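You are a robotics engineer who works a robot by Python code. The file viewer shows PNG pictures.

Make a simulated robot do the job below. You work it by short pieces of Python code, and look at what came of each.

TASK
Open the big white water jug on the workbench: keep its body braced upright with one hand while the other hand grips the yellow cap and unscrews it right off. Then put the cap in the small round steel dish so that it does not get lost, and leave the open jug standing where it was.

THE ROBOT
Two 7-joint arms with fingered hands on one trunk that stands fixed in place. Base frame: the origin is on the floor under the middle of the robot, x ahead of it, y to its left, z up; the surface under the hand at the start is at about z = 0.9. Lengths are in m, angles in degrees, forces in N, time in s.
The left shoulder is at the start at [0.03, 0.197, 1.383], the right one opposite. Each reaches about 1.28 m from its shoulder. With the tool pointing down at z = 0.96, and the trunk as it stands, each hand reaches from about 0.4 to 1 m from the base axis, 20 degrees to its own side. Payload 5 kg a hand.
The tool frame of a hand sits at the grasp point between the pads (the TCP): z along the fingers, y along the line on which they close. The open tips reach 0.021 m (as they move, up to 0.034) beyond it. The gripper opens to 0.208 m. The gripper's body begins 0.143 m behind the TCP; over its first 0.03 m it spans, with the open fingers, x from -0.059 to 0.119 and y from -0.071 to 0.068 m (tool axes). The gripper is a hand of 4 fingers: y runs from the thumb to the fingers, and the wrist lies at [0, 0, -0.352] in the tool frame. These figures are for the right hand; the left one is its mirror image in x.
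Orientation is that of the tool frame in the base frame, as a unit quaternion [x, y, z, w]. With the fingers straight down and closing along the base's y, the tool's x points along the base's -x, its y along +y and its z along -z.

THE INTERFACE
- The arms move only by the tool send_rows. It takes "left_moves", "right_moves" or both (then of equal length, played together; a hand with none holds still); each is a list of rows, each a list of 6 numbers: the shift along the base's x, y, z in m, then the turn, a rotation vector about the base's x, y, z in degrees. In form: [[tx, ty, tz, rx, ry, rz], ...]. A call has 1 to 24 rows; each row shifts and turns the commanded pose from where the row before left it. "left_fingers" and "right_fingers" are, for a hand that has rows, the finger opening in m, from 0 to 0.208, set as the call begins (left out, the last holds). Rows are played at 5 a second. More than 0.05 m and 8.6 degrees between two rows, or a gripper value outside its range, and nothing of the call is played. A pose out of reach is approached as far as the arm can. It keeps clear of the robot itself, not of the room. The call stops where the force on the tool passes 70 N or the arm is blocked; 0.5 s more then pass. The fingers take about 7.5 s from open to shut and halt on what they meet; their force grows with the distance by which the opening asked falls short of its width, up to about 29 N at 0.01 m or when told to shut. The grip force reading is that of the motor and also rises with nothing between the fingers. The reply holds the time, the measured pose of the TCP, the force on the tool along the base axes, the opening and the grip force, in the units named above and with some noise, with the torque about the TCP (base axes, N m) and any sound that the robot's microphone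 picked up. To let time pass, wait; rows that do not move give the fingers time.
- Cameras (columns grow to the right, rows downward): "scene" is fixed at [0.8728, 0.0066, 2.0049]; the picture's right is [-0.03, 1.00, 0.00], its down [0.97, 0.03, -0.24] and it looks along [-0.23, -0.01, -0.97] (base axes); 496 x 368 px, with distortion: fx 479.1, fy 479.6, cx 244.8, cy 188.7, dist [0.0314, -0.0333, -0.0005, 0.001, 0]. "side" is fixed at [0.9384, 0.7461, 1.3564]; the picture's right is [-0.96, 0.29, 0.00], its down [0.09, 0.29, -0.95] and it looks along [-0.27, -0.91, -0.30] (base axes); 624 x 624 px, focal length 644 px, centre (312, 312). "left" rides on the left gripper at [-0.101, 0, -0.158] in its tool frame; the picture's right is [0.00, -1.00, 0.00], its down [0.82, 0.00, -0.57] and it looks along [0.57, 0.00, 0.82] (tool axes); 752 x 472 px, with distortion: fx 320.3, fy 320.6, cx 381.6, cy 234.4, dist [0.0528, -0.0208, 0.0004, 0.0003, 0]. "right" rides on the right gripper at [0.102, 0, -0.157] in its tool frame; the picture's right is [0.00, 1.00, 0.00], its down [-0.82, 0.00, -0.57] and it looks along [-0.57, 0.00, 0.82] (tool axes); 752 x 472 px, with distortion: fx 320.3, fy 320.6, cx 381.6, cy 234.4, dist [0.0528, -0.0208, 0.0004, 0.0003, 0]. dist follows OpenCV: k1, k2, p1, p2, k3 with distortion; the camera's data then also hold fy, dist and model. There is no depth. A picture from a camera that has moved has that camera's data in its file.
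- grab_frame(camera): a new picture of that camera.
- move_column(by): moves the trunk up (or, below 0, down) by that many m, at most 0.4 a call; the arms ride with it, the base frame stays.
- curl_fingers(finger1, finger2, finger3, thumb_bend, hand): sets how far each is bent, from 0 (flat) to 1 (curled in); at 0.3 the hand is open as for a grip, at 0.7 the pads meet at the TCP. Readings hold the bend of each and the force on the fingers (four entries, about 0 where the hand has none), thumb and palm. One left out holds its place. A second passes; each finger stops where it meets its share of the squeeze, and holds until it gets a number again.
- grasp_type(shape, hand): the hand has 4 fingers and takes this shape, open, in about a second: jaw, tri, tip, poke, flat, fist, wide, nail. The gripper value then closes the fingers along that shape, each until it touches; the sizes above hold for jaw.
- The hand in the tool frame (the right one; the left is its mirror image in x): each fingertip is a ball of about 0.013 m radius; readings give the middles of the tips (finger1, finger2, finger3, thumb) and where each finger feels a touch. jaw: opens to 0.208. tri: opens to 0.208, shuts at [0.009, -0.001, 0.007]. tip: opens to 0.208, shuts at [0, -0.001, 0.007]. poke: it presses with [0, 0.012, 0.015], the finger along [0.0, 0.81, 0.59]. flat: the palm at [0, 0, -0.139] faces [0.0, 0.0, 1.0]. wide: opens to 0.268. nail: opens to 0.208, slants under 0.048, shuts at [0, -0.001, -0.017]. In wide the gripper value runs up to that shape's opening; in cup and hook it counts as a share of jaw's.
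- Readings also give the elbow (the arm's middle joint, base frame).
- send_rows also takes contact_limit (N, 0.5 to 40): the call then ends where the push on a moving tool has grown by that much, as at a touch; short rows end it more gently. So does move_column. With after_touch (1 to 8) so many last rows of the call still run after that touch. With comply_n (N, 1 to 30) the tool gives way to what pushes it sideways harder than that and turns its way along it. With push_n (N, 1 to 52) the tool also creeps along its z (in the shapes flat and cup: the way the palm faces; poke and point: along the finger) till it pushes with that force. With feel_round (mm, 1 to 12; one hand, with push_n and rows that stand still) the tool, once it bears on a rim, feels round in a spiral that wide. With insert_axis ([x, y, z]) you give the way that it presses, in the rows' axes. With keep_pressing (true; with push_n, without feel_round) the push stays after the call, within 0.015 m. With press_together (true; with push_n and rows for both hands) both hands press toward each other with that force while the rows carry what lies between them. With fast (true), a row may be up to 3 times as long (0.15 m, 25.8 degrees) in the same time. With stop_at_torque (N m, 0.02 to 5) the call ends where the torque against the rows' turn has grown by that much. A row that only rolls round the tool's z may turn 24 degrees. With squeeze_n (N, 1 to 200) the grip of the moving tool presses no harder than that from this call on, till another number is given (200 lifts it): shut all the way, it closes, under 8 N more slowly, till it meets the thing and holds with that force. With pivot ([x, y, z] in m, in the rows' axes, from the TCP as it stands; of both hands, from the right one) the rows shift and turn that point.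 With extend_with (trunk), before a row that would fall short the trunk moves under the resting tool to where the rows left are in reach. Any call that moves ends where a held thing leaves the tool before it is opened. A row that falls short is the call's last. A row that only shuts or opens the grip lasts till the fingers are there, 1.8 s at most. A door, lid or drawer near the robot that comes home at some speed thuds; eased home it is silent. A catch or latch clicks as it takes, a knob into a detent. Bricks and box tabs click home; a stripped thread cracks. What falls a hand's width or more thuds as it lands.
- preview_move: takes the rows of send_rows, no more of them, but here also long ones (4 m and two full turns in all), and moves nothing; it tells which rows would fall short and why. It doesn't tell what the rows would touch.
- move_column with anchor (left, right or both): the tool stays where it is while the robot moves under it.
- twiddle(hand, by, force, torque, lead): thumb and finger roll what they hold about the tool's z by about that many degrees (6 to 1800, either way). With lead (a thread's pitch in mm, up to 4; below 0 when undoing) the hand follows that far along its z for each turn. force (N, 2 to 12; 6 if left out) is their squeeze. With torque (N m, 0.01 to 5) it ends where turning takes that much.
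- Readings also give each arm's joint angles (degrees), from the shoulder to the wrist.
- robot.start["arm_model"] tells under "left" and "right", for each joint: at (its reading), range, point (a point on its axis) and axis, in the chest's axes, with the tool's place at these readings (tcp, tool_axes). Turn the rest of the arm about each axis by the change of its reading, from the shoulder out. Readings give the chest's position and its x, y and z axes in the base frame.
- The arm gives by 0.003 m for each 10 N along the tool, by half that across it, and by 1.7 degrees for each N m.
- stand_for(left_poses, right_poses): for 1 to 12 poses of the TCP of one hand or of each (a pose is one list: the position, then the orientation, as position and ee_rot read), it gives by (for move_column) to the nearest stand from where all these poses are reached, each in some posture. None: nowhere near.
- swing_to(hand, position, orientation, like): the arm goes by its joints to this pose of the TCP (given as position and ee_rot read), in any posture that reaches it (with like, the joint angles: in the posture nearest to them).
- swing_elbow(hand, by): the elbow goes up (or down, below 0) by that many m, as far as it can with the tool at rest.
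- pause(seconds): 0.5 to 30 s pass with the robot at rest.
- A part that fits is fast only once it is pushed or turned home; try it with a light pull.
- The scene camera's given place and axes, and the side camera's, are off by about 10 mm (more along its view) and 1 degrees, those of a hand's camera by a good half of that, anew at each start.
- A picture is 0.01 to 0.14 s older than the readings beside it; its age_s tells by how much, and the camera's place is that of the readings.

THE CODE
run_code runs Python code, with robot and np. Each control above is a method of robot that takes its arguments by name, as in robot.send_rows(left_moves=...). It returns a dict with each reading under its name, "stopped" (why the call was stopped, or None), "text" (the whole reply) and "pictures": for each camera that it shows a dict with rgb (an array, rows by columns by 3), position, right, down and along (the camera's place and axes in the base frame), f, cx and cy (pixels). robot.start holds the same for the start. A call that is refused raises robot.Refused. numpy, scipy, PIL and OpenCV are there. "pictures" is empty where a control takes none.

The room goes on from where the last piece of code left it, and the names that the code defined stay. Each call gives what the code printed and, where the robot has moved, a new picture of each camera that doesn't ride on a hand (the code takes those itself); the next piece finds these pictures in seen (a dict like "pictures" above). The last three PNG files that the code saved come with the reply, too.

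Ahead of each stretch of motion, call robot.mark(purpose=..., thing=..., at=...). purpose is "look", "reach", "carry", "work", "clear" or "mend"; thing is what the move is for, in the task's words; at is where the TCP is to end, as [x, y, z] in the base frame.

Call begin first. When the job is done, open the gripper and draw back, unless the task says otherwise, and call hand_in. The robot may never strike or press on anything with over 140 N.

Request:
begin()

```text
The code runs in /workdir/runs/start0.
time: 0.0
left_position: [0.6297, 0.1718, 1.3454]
left_ee_rot: [0.001, 1.0, 0.0, 0.0]
left_ft_force: [0.0, -0.1, 0.4]
left_moment: [-0.05, 0.01, 0.02]
left_width: 0.2078
left_finger_force: 0.1
left_shape: jaw
left_bend: [0.3, 0.3, 0.3, 0.3]
left_finger forces: [0.0, 0.1, 0.0, 0.0, 0.0, 0.0]
left_fingertips: [[-0.037, 0.1172, 0.0074], [0.0, 0.117, 0.0081], [0.0365, 0.1166, 0.0082], [0.0004, -0.1196, 0.006]]
left_joint angles: [-18.9, 18.5, -7.9, 97.0, -18.4, 69.6, 108.5]
left_elbow: [0.2162, 0.2959, 1.8158]
right_position: [0.6348, -0.3274, 1.3265]
right_ee_rot: [-0.001, 1.0, -0.001, -0.001]
right_ft_force: [-0.4, 0.2, 0.8]
right_moment: [0.01, 0.0, 0.02]
right_width: 0.208
right_finger_force: 0.0
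right_shape: jaw
right_bend: [0.3, 0.3, 0.3, 0.3]
right_finger forces: [0.1, 0.1, 0.1, 0.1, 0.1, 0.0]
right_fingertips: [[0.0375, 0.1161, 0.0092], [-0.0004, 0.116, 0.0089], [-0.0366, 0.1162, 0.0095], [0.0005, -0.1187, 0.0053]]
right_joint angles: [4.4, 16.0, 3.1, 95.6, -22.4, 69.3, -83.3]
right_elbow: [0.2027, -0.3593, 1.8025]
trunk travel left (down, up): [-0.236, 0.254]
chest position: [0.0052, -0.0016, 1.3816]
chest axes: [[1.0, 0.0, -0.0035], [0.0, 1.0, 0.0004], [0.0035, -0.0004, 1.0]]
at 0 s; pictures: scene, side
```

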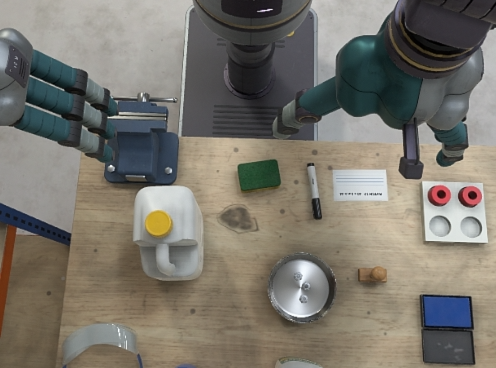

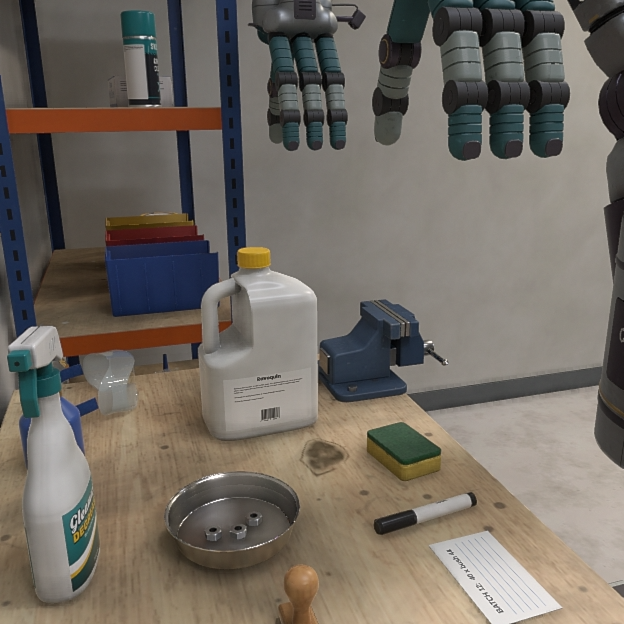

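```python
from PIL import Image
import cv2, json
print(robot.start.keys())
P=robot.start['pictures']
for k,v in P.items():
    print(k,{a:b for a,b in v.items() if a!='rgb'})
print(robot.start['arm_model'])
pl=robot.grab_frame(camera='left'); pr=robot.grab_frame(camera='right')
print(pl['text'])
def save(im,name,scale=1):
    Image.fromarray(np.asarray(im).astype(np.uint8)).resize((int(im.shape[1]*scale),int(im.shape[0]*scale)),Image.LANCZOS).save(name)
save(pl['pictures']['left']['rgb'],'l.png',1.5)
save(pr['pictures']['right']['rgb'],'r.png',1.5)
save(P['scene']['rgb'],'s.png',2.5)
```

```text
dict_keys(['stopped', 'text', 'time', 'left_position', 'left_ee_rot', 'left_ft_force', 'left_moment', 'left_width', 'left_finger_force', 'left_shape', 'left_bend', 'left_finger forces', 'left_fingertips', 'left_joint angles', 'left_elbow', 'right_position', 'right_ee_rot', 'right_ft_force', 'right_moment', 'right_width', 'right_finger_force', 'right_shape', 'right_bend', 'right_finger forces', 'right_fingertips', 'right_joint angles', 'right_elbow', 'trunk travel left (down, up)', 'chest position', 'chest axes', 'pictures', 'arm_model'])
scene {'position': array([0.8728, 0.0066, 2.0049]), 'right': array([-0.031 ,  0.9995,  0.    ]), 'down': array([ 0.9715,  0.0302, -0.2351]), 'along': array([-0.235 , -0.0073, -0.972 ]), 'f': 479.1, 'cx': 244.8, 'cy': 188.7, 'fy': 479.6, 'dist': array([ 0.0314, -0.0333, -0.0005,  0.001 ,  0.    ]), 'model': 'radial', 'age_s': 0.034}
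right {'position': array([ 0.5333, -0.3277,  1.4839]), 'right': array([4.3e-03, 1.0e+00, 3.0e-04]), 'down': array([ 0.8204, -0.0037,  0.5718]), 'along': array([ 0.5718, -0.0022, -0.8204]), 'f': 320.3, 'cx': 381.6, 'cy': 234.4, 'fy': 320.6, 'dist': array([ 0.0528, -0.0208,  0.0004,  0.0003,  0.    ]), 'model': 'radial', 'age_s': 0.028}
left {'position': array([0.7314, 0.171 , 1.5034]), 'right': array([ 0.0022, -1.    , -0.0014]), 'down': array([-0.8208, -0.0025,  0.5713]), 'along': array([-0.5713, -0.    , -0.8208]), 'f': 320.3, 'cx': 381.6, 'cy': 234.4, 'fy': 320.6, 'dist': array([ 0.0528, -0.0208,  0.0004,  0.0003,  0.    ]), 'model': 'radial', 'age_s': 0.035}
side {'position': array([0.9384, 0.7461, 1.3564]), 'right': array([-0.9577,  0.2877,  0.    ]), 'down': array([ 0.0871,  0.2899, -0.9531]), 'along': array([-0.2742, -0.9128, -0.3027]), 'f': 643.7, 'cx': 312.0, 'cy': 312.0, 'age_s': 0.049}
{'left': {'at': [-18.94, 18.49, -7.91, 96.98, -18.36, 69.61, 108.52], 'range': [[-129.0, 129.0], [-84.0, 118.0], [-147.0, 147.0], [2.0, 147.0], [-164.0, 164.0], [-115.0, 115.0], [-172.0, 172.0]], 'point': [[0.0257, 0.1364, -0.1655], [0.0251, 0.1975, 0.0017], [0.0677, 0.2303, 0.1348], [0.2073, 0.2952, 0.4353], [0.3508, 0.2615, 0.4253], [0.6184, 0.1721, 0.3224], [0.6188, 0.1721, 0.2524]], 'axis': [[-0.0033, 0.3433, 0.9392], [0.3257, 0.8884, -0.3236], [-0.2968, -0.2289, -0.9271], [0.1991, 0.9347, -0.2945], [-0.891, 0.2977, 0.3428], [0.3175, 0.9483, 0.0015], [-0.0061, 0.0004, 1.0]], 'slides': [False, False, False, False, False, False, False], 'tcp': [0.6205, 0.172, -0.0298], 'tool_axes': [[-1.0, -0.0001, -0.0061], [-0.0001, 1.0, -0.0004], [0.0061, -0.0004, -1.0]]}, 'right': {'at': [4.44, 15.97, 3.14, 95.59, -22.41, 69.32, -83.3], 'range': [[-129.0, 129.0], [-84.0, 118.0], [-147.0, 147.0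], [2.0, 147.0], [-164.0, 164.0], [-115.0, 115.0], [-172.0, 172.0]], 'point': [[0.0257, -0.1353, -0.1653], [0.0251, -0.1963, 0.0019], [0.064, -0.2464, 0.1306], [0.1963, -0.3601, 0.4197], [0.3436, -0.3594, 0.408], [0.6232, -0.3265, 0.3036], [0.6236, -0.3265, 0.2336]], 'axis': [[0.0033, 0.3425, -0.9395], [0.0762, 0.9367, 0.3418], [0.2711, -0.3493, 0.8969], [0.0234, 0.934, 0.3566], [0.9313, 0.1093, -0.3476], [-0.1169, 0.9931, -0.0009], [0.006, -0.0002, -1.0]], 'slides': [False, False, False, False, False, False, False], 'tcp': [0.6253, -0.3266, -0.0485], 'tool_axes': [[-1.0, -0.0002, -0.006], [-0.0002, 1.0, -0.0002], [0.006, -0.0002, -1.0]]}}
taken
at 0 s; pictures: l.png, r.png, s.png
```

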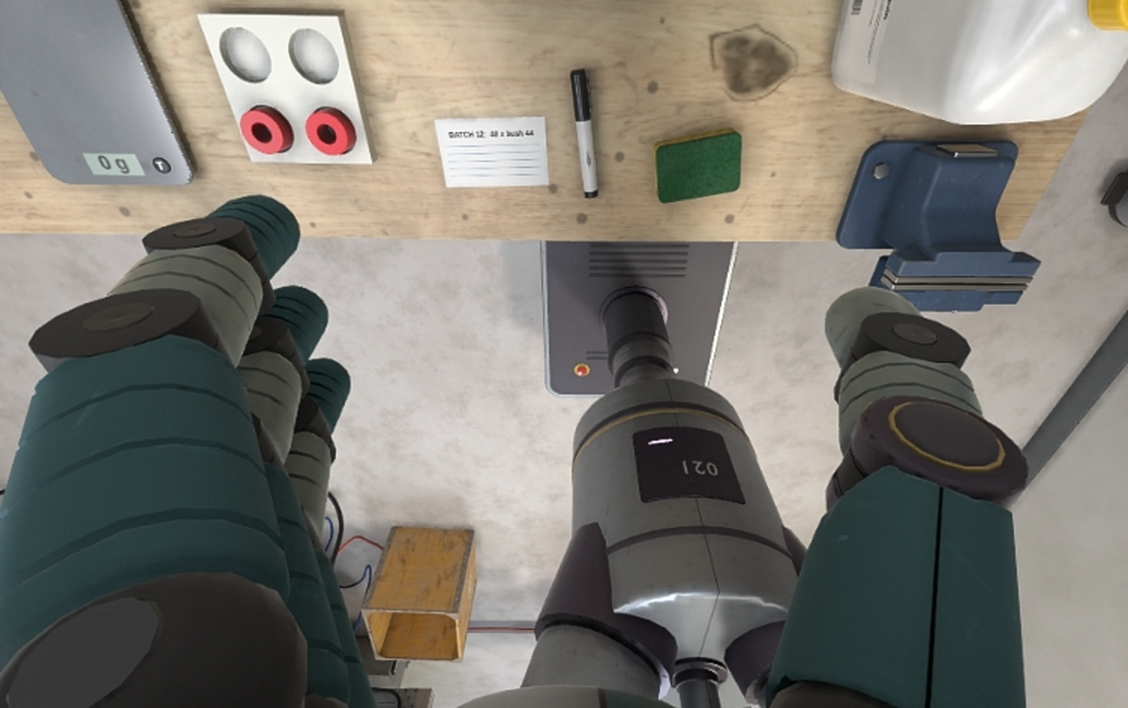

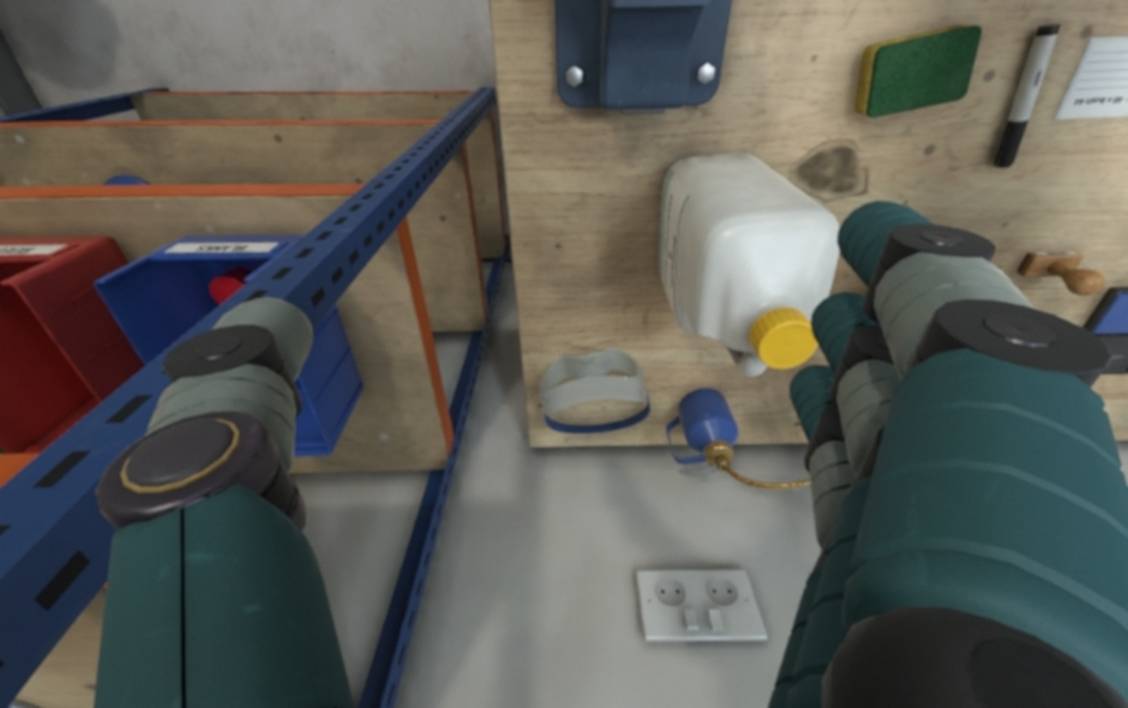

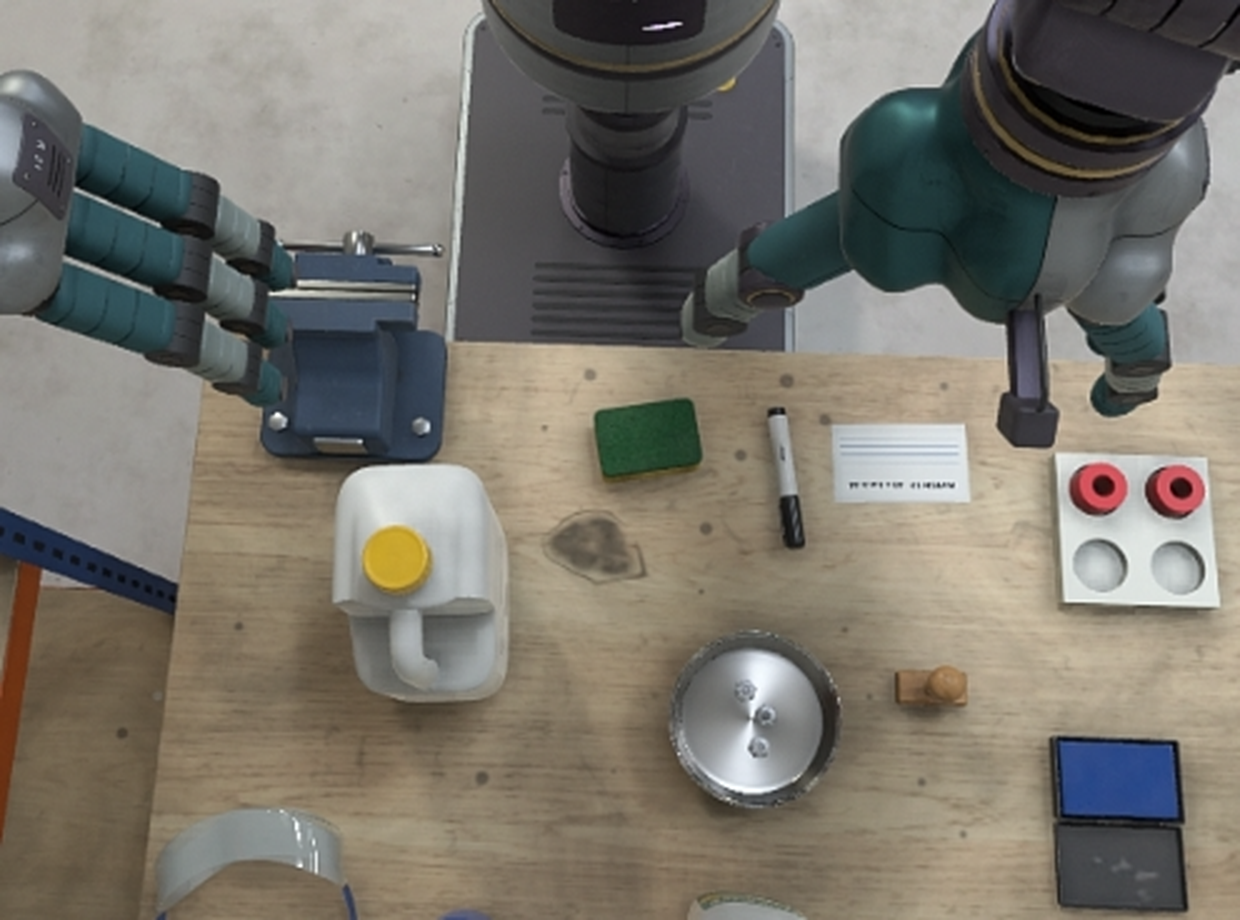

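```python
from scipy.spatial.transform import Rotation as Rot
def Kd(c):
    K=np.array([[c['f'],0,c['cx']],[0,c.get('fy',c['f']),c['cy']],[0,0,1.]])
    return K,np.array(c.get('dist',np.zeros(5)),float)
def Rc(c): return np.array([c['right'],c['down'],c['along']],float)
def ray(c,u,v):
    K,d=Kd(c)
    p=cv2.undistortPoints(np.array([[[u,v]]],float),K,d)[0,0]
    r=Rc(c).T@np.array([p[0],p[1],1]); return np.array(c['position'],float),r/np.linalg.norm(r)
def proj(c,X):
    K,d=Kd(c); X=np.atleast_2d(np.array(X,float))
    Xc=(X-c['position'])@Rc(c).T
    return cv2.projectPoints(Xc,np.zeros(3),np.zeros(3),K,d)[0][:,0]
def onz(c,u,v,z):
    o,r=ray(c,u,v); return o+r*(z-o[2])/r[2]
def tri(*obs):
    A=np.zeros((3,3));b=np.zeros(3)
    rs=[ray(*o) for o in obs]
    for o,r in rs:
        M=np.eye(3)-np.outer(r,r);A+=M;b+=M@o
    X=np.linalg.solve(A,b)
    return X,[round(float(np.linalg.norm(np.cross(X-o,r))),4) for o,r in rs]
from PIL import ImageDraw
def crop(c,box,name,s=6,step=10):
    im=Image.fromarray(np.asarray(c['rgb']).astype(np.uint8)).crop(box)
    im=im.resize((im.width*s,im.height*s),Image.BICUBIC); d=ImageDraw.Draw(im)
    for u in range((box[0]//step+1)*step,box[2],step):
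        x=(u-box[0]+.5)*s; d.line([x,0,x,8],fill='red'); d.text((x+1,8),str(u),fill='red')
        for v in range((box[1]//step+1)*step,box[3],step):
            y=(v-box[1]+.5)*s; d.ellipse([x-1,y-1,x+1,y+1],fill='red')
    for v in range((box[1]//step+1)*step,box[3],step):
        y=(v-box[1]+.5)*s; d.line([0,y,8,y],fill='red'); d.text((9,y-4),str(v),fill='red')
    im.save(name)
S0,D0,R0,L0=P['scene'],P['side'],pr['pictures']['right'],pl['pictures']['left']
crop(S0,(100,150,350,340),'a.png',5)
crop(D0,(150,230,460,590),'b.png',4,20)
crop(R0,(360,50,620,320),'c.png',4,20)
```

```text
at 0 s; pictures: a.png, b.png, c.png
```

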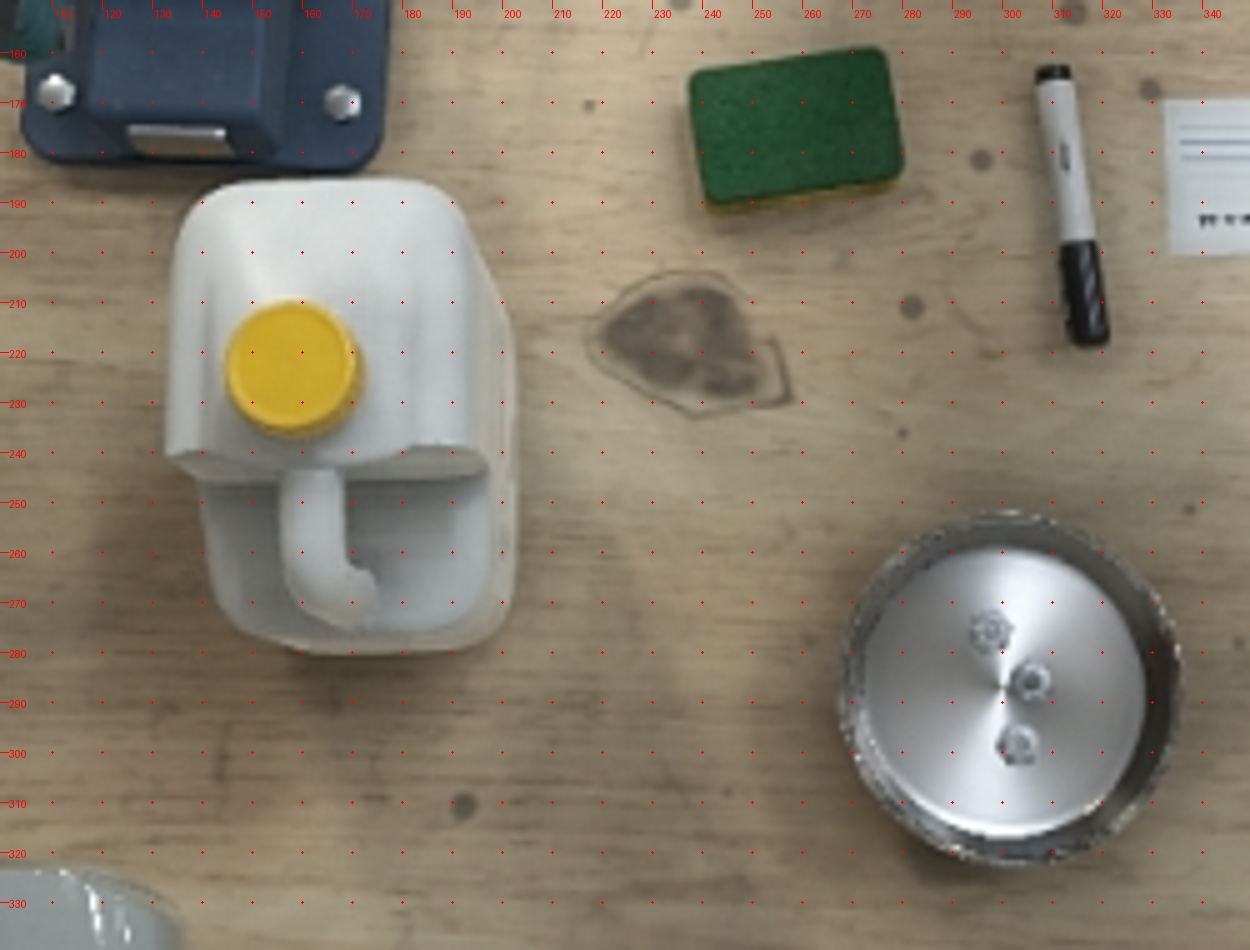

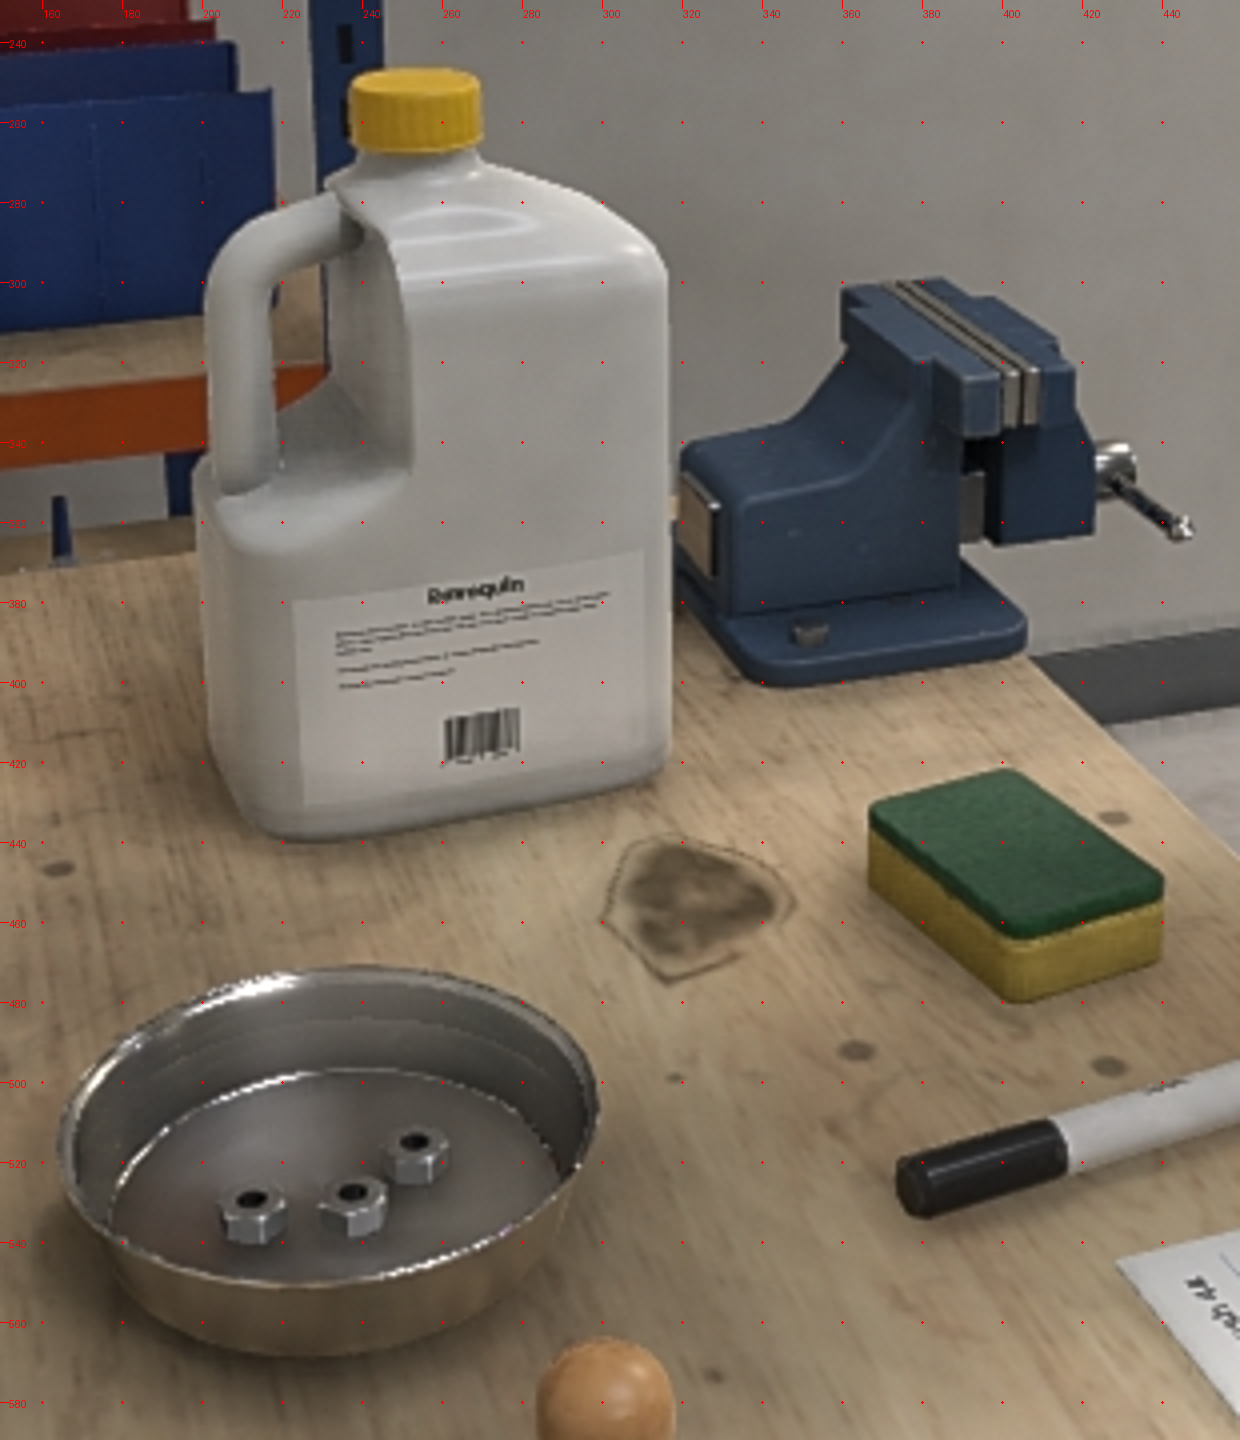

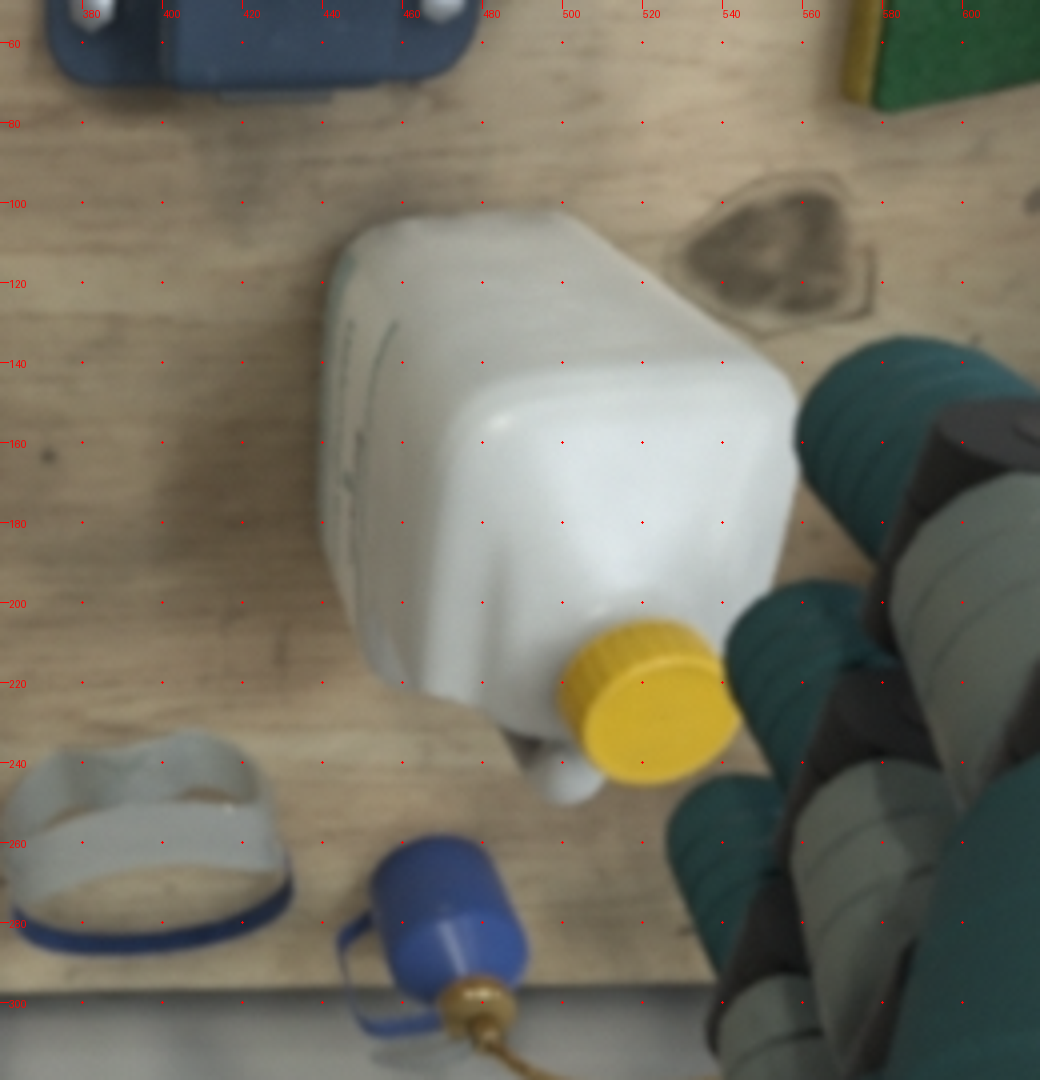

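```python
crop(L0,(270,0,752,220),'a.png',3,20)
crop(R0,(480,0,752,220),'b.png',5,20)
crop(D0,(240,0,624,200),'c.png',3,20)
```

```text
at 0 s; pictures: a.png, b.png, c.png
```

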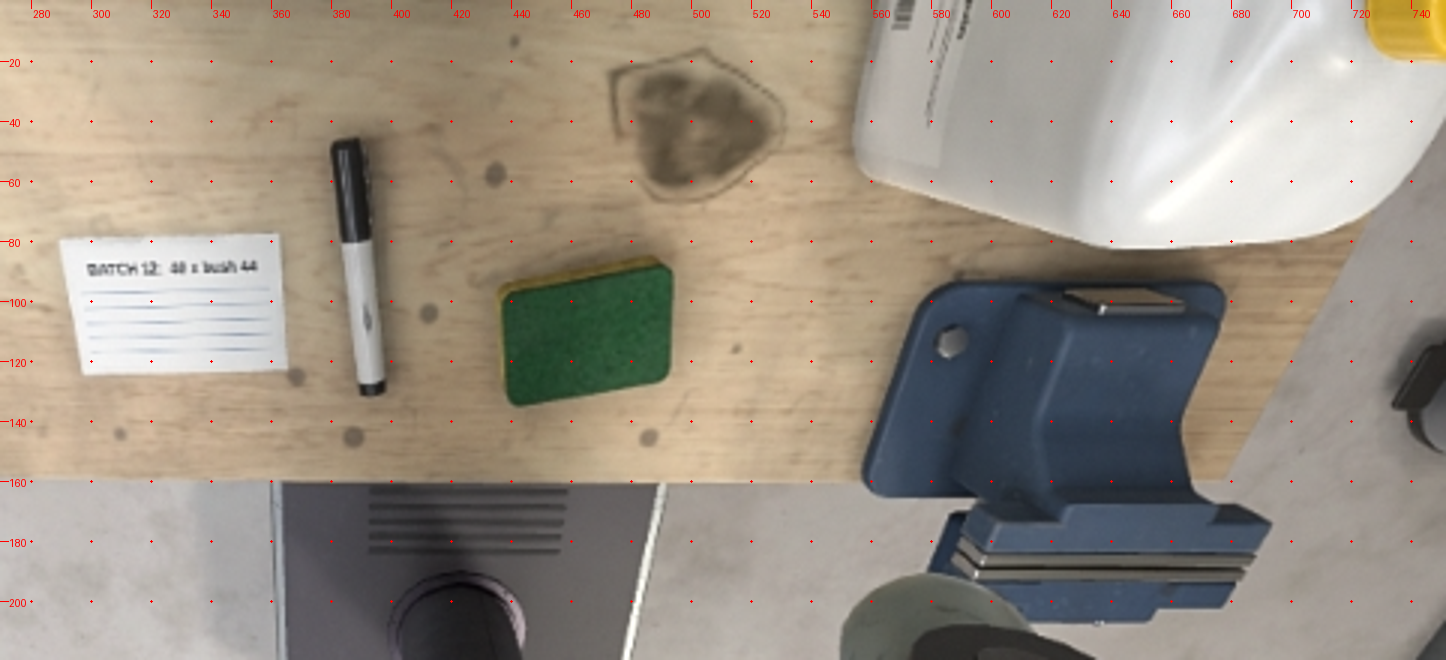

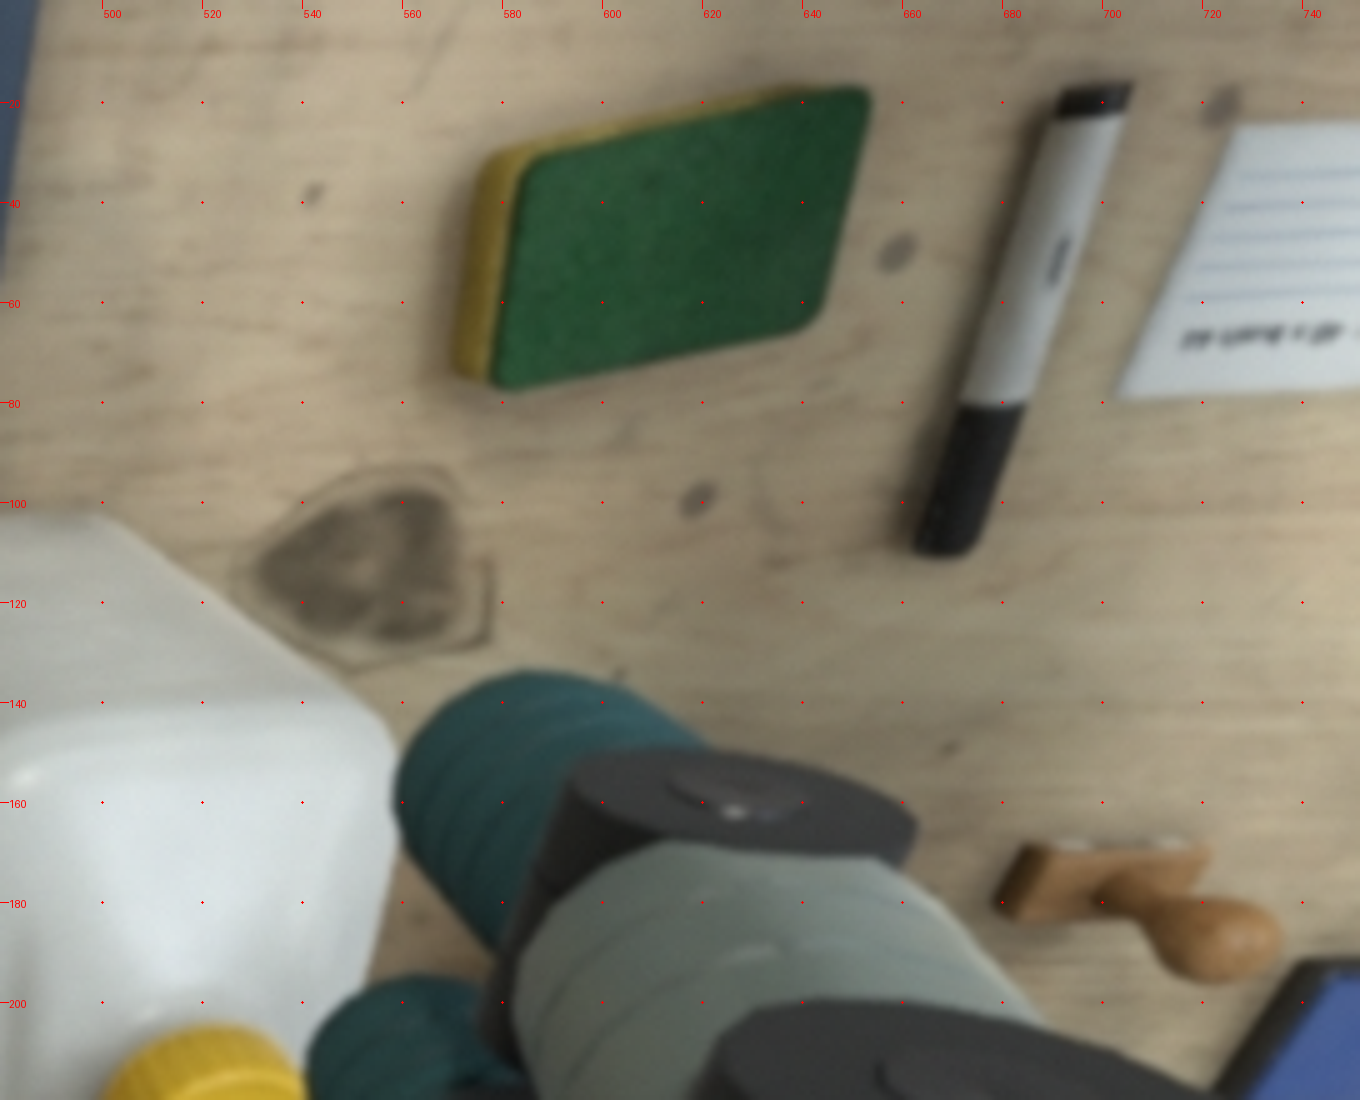

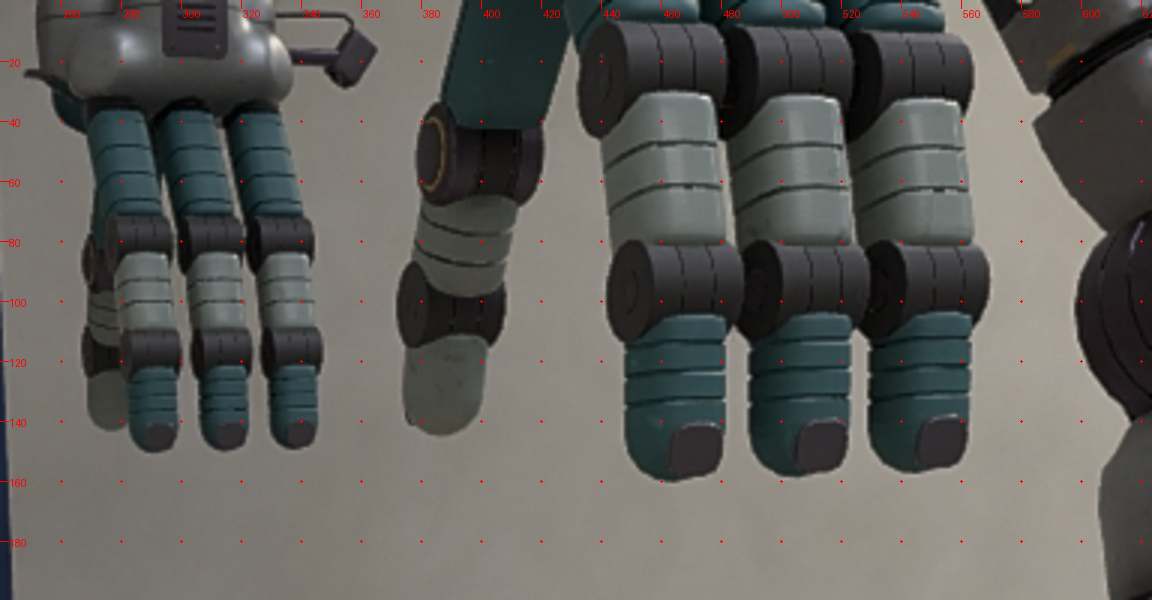

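```python
from scipy.optimize import least_squares
cams={'S':S0,'D':D0,'R':R0,'L':L0}
obs={
'A':dict(S=(281.8,210.8),D=(363.6,492.0),R=(619.2,99.3),L=(434.6,57.6)),
'B':dict(S=(295.8,181.5),D=(426.8,496),R=(658.8,50),L=(412.4,104)),
'C':dict(S=(192.3,310.5),D=(164.2,446.6)),
'D':dict(S=(235.8,149.6),D=(428,434),L=(485.8,145.4)),
'E':dict(S=(314.3,152.2),L=(387.3,145.3)),
'F':dict(S=(257.5,229.8),D=(316.3,474.8),R=(577.3,127.5),L=(473.7,23.8)),
'G':dict(S=(333.6,200.3),D=(428.6,544.5),R=(703,79.3),L=(362.5,77.5)),
'H':dict(S=(217.3,170.6),R=(542.3,38.3),L=(515,115.8)),
'I':dict(S=(280,236.2),D=(318.2,499),L=(441,13.4)),
'J':dict(S=(337.5,251.3),D=(328,573.3),R=(669.3,149)),
'cap':dict(S=(157.3,222.5),D=(253.3,250.3),R=(524.3,229.3)),
'n1':dict(S=(297.8,275.6),D=(253,514.8)),
'n2':dict(S=(306,285.8),D=(237.6,527.5)),
'n3':dict(S=(303.2,298.5),D=(212.3,529)),
}
tablepts=list('ABCDEFGHIJ')
def tips(st,h):
    return np.array(st[h+'_position'])+Rot.from_quat(st[h+'_ee_rot']).apply(np.array(st[h+'_fingertips']))
tl,tr=tips(robot.start,'left'),tips(robot.start,'right')
for k,c in cams.items():
    print(k,proj(c,tl).round(1).tolist(),proj(c,tr).round(1).tolist())
for k,o in obs.items(): print(k,*[np.round(x,4) for x in tri(*[(cams[c],*uv) for c,uv in o.items()])])
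```

```text
S [[445.0, 164.6], [443.1, 140.4], [441.2, 117.0], [281.0, 134.8]] [[108.0, 114.9], [105.6, 138.3], [103.5, 161.4], [-51.5, 132.3]]
D [[478.3, 132.5], [519.7, 133.0], [558.9, 132.6], [398.0, 123.4]] [[345.8, 134.6], [322.1, 134.8], [298.9, 135.5], [283.7, 127.5]]
R [[-196.9, 213.2], [-1442.9, 256.2], [-4258.0, 514.1], [923.2, 227.2]] [[602.1, 152.1], [577.0, 213.9], [558.0, 260.1], [180.8, 218.4]]
L [[158.3, 155.0], [184.3, 214.5], [204.3, 261.6], [582.2, 218.6]] [[908.5, 241.4], [935.9, 196.9], [937.3, 153.2], [149.7, 244.2]]
A [0.664  0.0829 0.8893] [0.0106 0.0062 0.005  0.0004]
B [0.5913 0.115  0.8891] [0.0107 0.0059 0.0056 0.0009]
C [ 0.8967 -0.112   0.8869] [0.008 0.008]
D [ 0.5155 -0.0296  0.8923] [0.0089 0.0083 0.0007]
E [0.5173 0.1612 0.9077] [0.0046 0.0046]
F [0.7103 0.0272 0.8903] [0.0096 0.0061 0.0042 0.0009]
G [0.6344 0.2045 0.892 ] [0.0099 0.0052 0.0048 0.0001]
H [ 0.5693 -0.0731  0.8919] [0.0089 0.0082 0.0014]
I [0.7228 0.0811 0.8903] [0.0084 0.0077 0.0015]
J [0.7543 0.2126 0.8882] [0.0101 0.006  0.0046]
cap [ 0.7474 -0.156   1.1615] [0.0121 0.0091 0.0037]
n1 [0.8133 0.1223 0.9126] [0.008 0.008]
n2 [0.8348 0.1408 0.9129] [0.0077 0.0077]
n3 [0.8623 0.1349 0.9124] [0.0074 0.0074]
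at 0 s; pictures: none, as the robot has not moved
```

```python
crop(S0,(60,80,190,190),'a.png',8,10)
crop(S0,(260,90,490,190),'b.png',6,10)
```

```text
at 0 s; pictures: a.png, b.png
```

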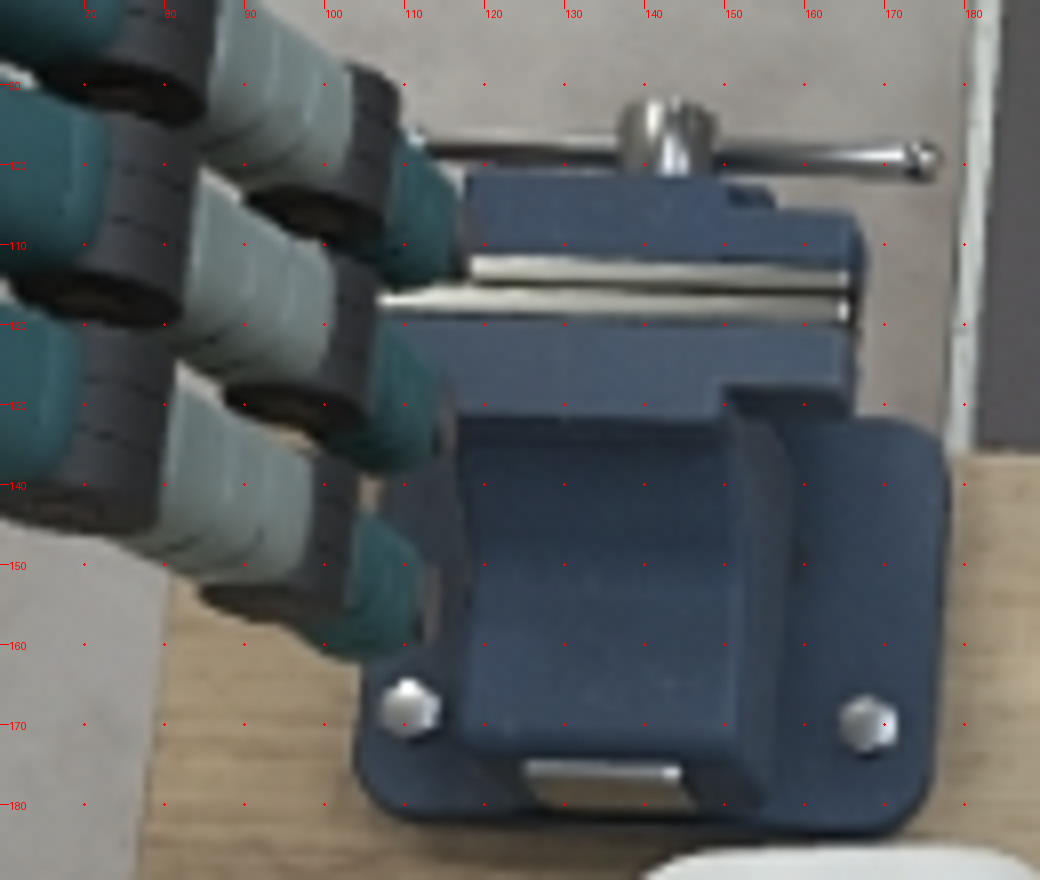

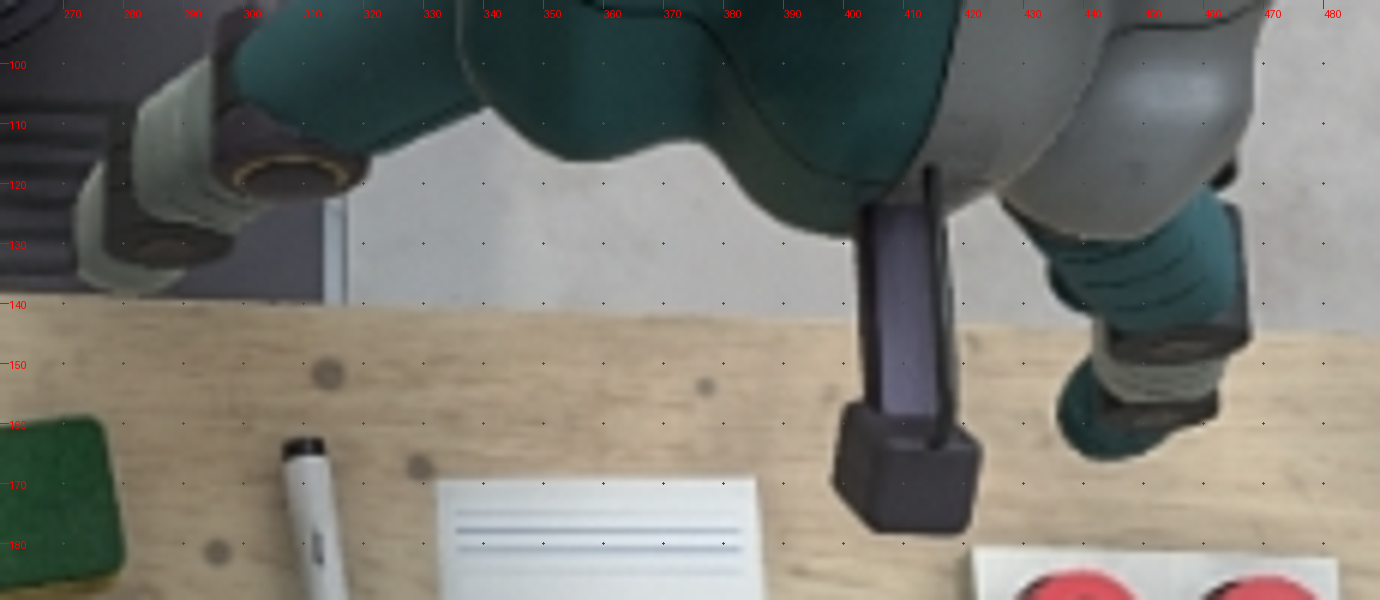

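```python
known=[('D',tl[0],(464.5,144)),('D',tl[1],(506,142.5)),('D',tl[2],(546,141.3)),('D',tl[3],(386.5,133)),
('D',tr[0],(337.5,141)),('D',tr[1],(314,141.5)),('D',tr[2],(290.5,142)),('D',tr[3],(275.5,136)),
('S',tl[0],(444.8,157.3)),('S',tl[3],(281.3,129.3)),('S',tr[0],(109.7,106.8)),('S',tr[1],(107.6,130)),('S',tr[2],(105.5,153.5))]
def adj(c,p):
    c2=dict(c); M=Rot.from_rotvec(p[3:]).apply(Rc(c))
    c2['position']=np.array(c['position'])+p[:3]; c2['right'],c2['down'],c2['along']=M; return c2
names=list(obs); cn=list(cams)
X0=np.array([tri(*[(cams[c],*uv) for c,uv in obs[k].items()])[0] for k in names])
def res(x):
    cp=x[:24].reshape(4,6); zt=x[24]; X=x[25:].reshape(-1,3); r=[]
    cc={k:adj(cams[k],cp[i]) for i,k in enumerate(cn)}
    for i,k in enumerate(cn):
        s=1 if k in 'SD' else .55
        r+=list(cp[i,:3]/(.007*s))+list(cp[i,3:]/(np.radians(.65)*s))
    for i,k in enumerate(names):
        for c,uv in obs[k].items(): r+=list((proj(cc[c],X[i])[0]-uv)/.5)
        if k in tablepts: r.append((X[i,2]-zt)/.0005)
    for c,Xk,uv in known: r+=list((proj(cc[c],Xk)[0]-uv)/1.3)
    return np.array(r)
sol=least_squares(res,np.r_[np.zeros(24),.9,X0.ravel()])
cp=sol.x[:24].reshape(4,6); print(sol.cost, sol.x[24]); print(cp[:,:3].round(4),np.degrees(cp[:,3:]).round(2))
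for k,X in zip(names,sol.x[25:].reshape(-1,3)): print(k,X.round(4))
S,D,R_,L_=[adj(cams[k],cp[i]) for i,k in enumerate(cn)]
ZT=sol.x[24]
```

```text
23.028353823756625 0.9002719161385946
[[ 0.0122 -0.001  -0.0012]
 [-0.0068  0.0024  0.0076]
 [-0.0023  0.0046  0.0051]
 [ 0.0012  0.0016  0.005 ]] [[ 0.03  0.15  0.15]
 [-0.36 -0.58 -0.3 ]
 [ 0.42  0.07 -0.24]
 [ 0.05  0.02  0.21]]
A [0.6656 0.0857 0.9001]
B [0.5935 0.1176 0.8998]
C [ 0.8981 -0.1109  0.9004]
D [ 0.5186 -0.0275  0.9001]
E [0.5189 0.1617 0.9003]
F [0.7113 0.0302 0.9006]
G [0.6359 0.2067 0.9011]
H [ 0.5735 -0.0699  0.9002]
I [0.7249 0.0825 0.9001]
J [0.7558 0.2142 0.8999]
cap [ 0.7471 -0.1527  1.1707]
n1 [0.8155 0.1216 0.9224]
n2 [0.8368 0.1398 0.9227]
n3 [0.8641 0.1337 0.9227]
at 0 s; pictures: none, as the robot has not moved
```

```python
np.set_printoptions(precision=4,suppress=True)
def ony(c,u,v,y):
    o,r=ray(c,u,v); return o+r*(y-o[1])/r[1]
print('jug base near side',[onz(D,*p,.9) for p in [(222,439.5),(260,434),(305,426.5)]])
print('cap sides',[ony(D,*p,-.153) for p in [(237,252),(269.7,252),(237.2,264),(270,264),(239,270),(269,269),(200,320),(201,300)]])
print('cap scene',[onz(S,*p,1.171) for p in [(144.5,222.5),(170.3,222.5),(157.5,209.7),(157.5,235.5)]])
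print('shoulder S',[onz(S,*p,1.11) for p in [(132.5,238),(134,205),(150,185.5),(180,185),(193,205),(194,238)]])
print('lower S',[onz(S,*p,1.02) for p in [(139,250),(142,268),(170,277),(197,260)]])
print('base S',[onz(S,*p,.91) for p in [(202.5,225),(202.5,262),(180,280)]])
print('base R',[onz(R_,*p,.91) for p in [(465,103),(495,102),(441,130),(439,175)]])
print('side wall',[ony(D,*p,-.097) for p in [(250,300),(252,347),(316,300),(316,410),(225,365),(300,295)]])
print('vice top',tri((S,166,120),(D,399,323),(L_,589,183)), tri((S,168,170),(D,351.5,387),(L_,586,113)))
print('vice base',[onz(S,*p,.91) for p in [(177,140),(175,178),(104,178)]])
print('dish rim')
for z in (.93,.935,.94,.945):
    a=np.array([onz(S,*p,z) for p in [(267,288),(336.3,287),(301.5,251.5),(301.5,322.5)]]); b=np.array([onz(D,*p,z) for p in [(163.5,516),(299.5,505),(236,470.5),(228,551.5)]])
    print(z,a.mean(0),b.mean(0),np.linalg.norm(a[0]-a[1]),np.linalg.norm(a[2]-a[3]),np.linalg.norm(b[0]-b[1]),np.linalg.norm(b[2]-b[3]))
print('floor',[onz(S,*p,.905) for p in [(272.5,288),(328.5,288),(300,259),(300,317),(300,287.5)]], onz(D,235,497,.905),onz(D,235,497,.912))
print('spray',onz(D,66,590,.9),ony(D,35,330,.16), 'stamp', tri((S,379,273.5),(D,301,582),(R_,724,187)))
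print('shelf post',tri((D,238,300),(R_,290,110)))
```

```text
jug base near side [array([ 0.8145, -0.1069,  0.9   ]), array([ 0.7573, -0.1059,  0.9   ]), array([ 0.6863, -0.1077,  0.9   ])]
cap sides [array([ 0.7707, -0.153 ,  1.17  ]), array([ 0.7225, -0.153 ,  1.1665]), array([ 0.7712, -0.153 ,  1.1524]), array([ 0.7227, -0.153 ,  1.1485]), array([ 0.769 , -0.153 ,  1.1433]), array([ 0.7244, -0.153 ,  1.1411]), array([ 0.8298, -0.153 ,  1.0734]), array([ 0.8265, -0.153 ,  1.1035])]
cap scene [array([ 0.7484, -0.1749,  1.171 ]), array([ 0.7469, -0.1297,  1.171 ]), array([ 0.7248, -0.1539,  1.171 ]), array([ 0.7705, -0.1504,  1.171 ])]
shoulder S [array([ 0.7684, -0.2081,  1.11  ]), array([ 0.7055, -0.2109,  1.11  ]), array([ 0.6663, -0.1836,  1.11  ]), array([ 0.6634, -0.1261,  1.11  ]), array([ 0.7017, -0.0988,  1.11  ]), array([ 0.7646, -0.0932,  1.11  ])]
lower S [array([ 0.7808, -0.2141,  1.02  ]), array([ 0.8169, -0.2049,  1.02  ]), array([ 0.8329, -0.1469,  1.02  ]), array([ 0.7971, -0.0943,  1.02  ])]
base S [array([ 0.7069, -0.0975,  0.91  ]), array([ 0.7914, -0.0928,  0.91  ]), array([ 0.833, -0.141,  0.91 ])]
base R [array([ 0.6632, -0.178 ,  0.91  ]), array([ 0.6627, -0.1275,  0.91  ]), array([ 0.7078, -0.2141,  0.91  ]), array([ 0.7942, -0.2092,  0.91  ])]
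side wall [array([ 0.7657, -0.097 ,  1.1132]), array([ 0.7656, -0.097 ,  1.0436]), array([ 0.6698, -0.097 ,  1.1039]), array([ 0.6716, -0.097 ,  0.9306]), array([ 0.8054, -0.097 ,  1.0213]), array([ 0.6935, -0.097 ,  1.1135])]
vice top (array([ 0.499 , -0.1745,  1.0234]), [0.0046, 0.0043, 0.0075]) (array([ 0.5814, -0.1844,  0.9183]), [0.0011, 0.0005, 0.0011])
vice base [array([ 0.5025, -0.1701,  0.91  ]), array([ 0.5971, -0.1685,  0.91  ]), array([ 0.6029, -0.3356,  0.91  ])]
dish rim
0.93 [0.8397 0.1292 0.93  ] [0.8376 0.1136 0.93  ] 0.15186908629677096 0.15235141959809673 0.15375454546544365 0.15682746157039584
0.935 [0.8399 0.1286 0.935 ] [0.8387 0.1209 0.935 ] 0.15116188463829056 0.15164197188073122 0.15198298043948308 0.1550204903020849
0.94 [0.8401 0.128  0.94  ] [0.8398 0.1282 0.94  ] 0.1504546829798102 0.15093252416336583 0.15021141541352276 0.15321351903377395
0.945 [0.8403 0.1275 0.945 ] [0.8409 0.1355 0.945 ] 0.14974748132132978 0.15022307644600055 0.14843985038756222 0.15140654776546275
floor [array([0.8433, 0.067 , 0.905 ]), array([0.8389, 0.1924, 0.905 ]), array([0.7766, 0.1283, 0.905 ]), array([0.9038, 0.1289, 0.905 ]), array([0.8401, 0.1286, 0.905 ])] [0.8246 0.0536 0.905 ] [0.8263 0.0642 0.912 ]
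spray [1.018  0.1564 0.9   ] [1.0104 0.16   1.1805] stamp (array([0.8056, 0.2899, 0.961 ]), [0.0017, 0.0013, 0.002])
shelf post (array([ 0.6847, -0.4659,  0.9938]), [0.0338, 0.0338])
at 0 s; pictures: none, as the robot has not moved
```

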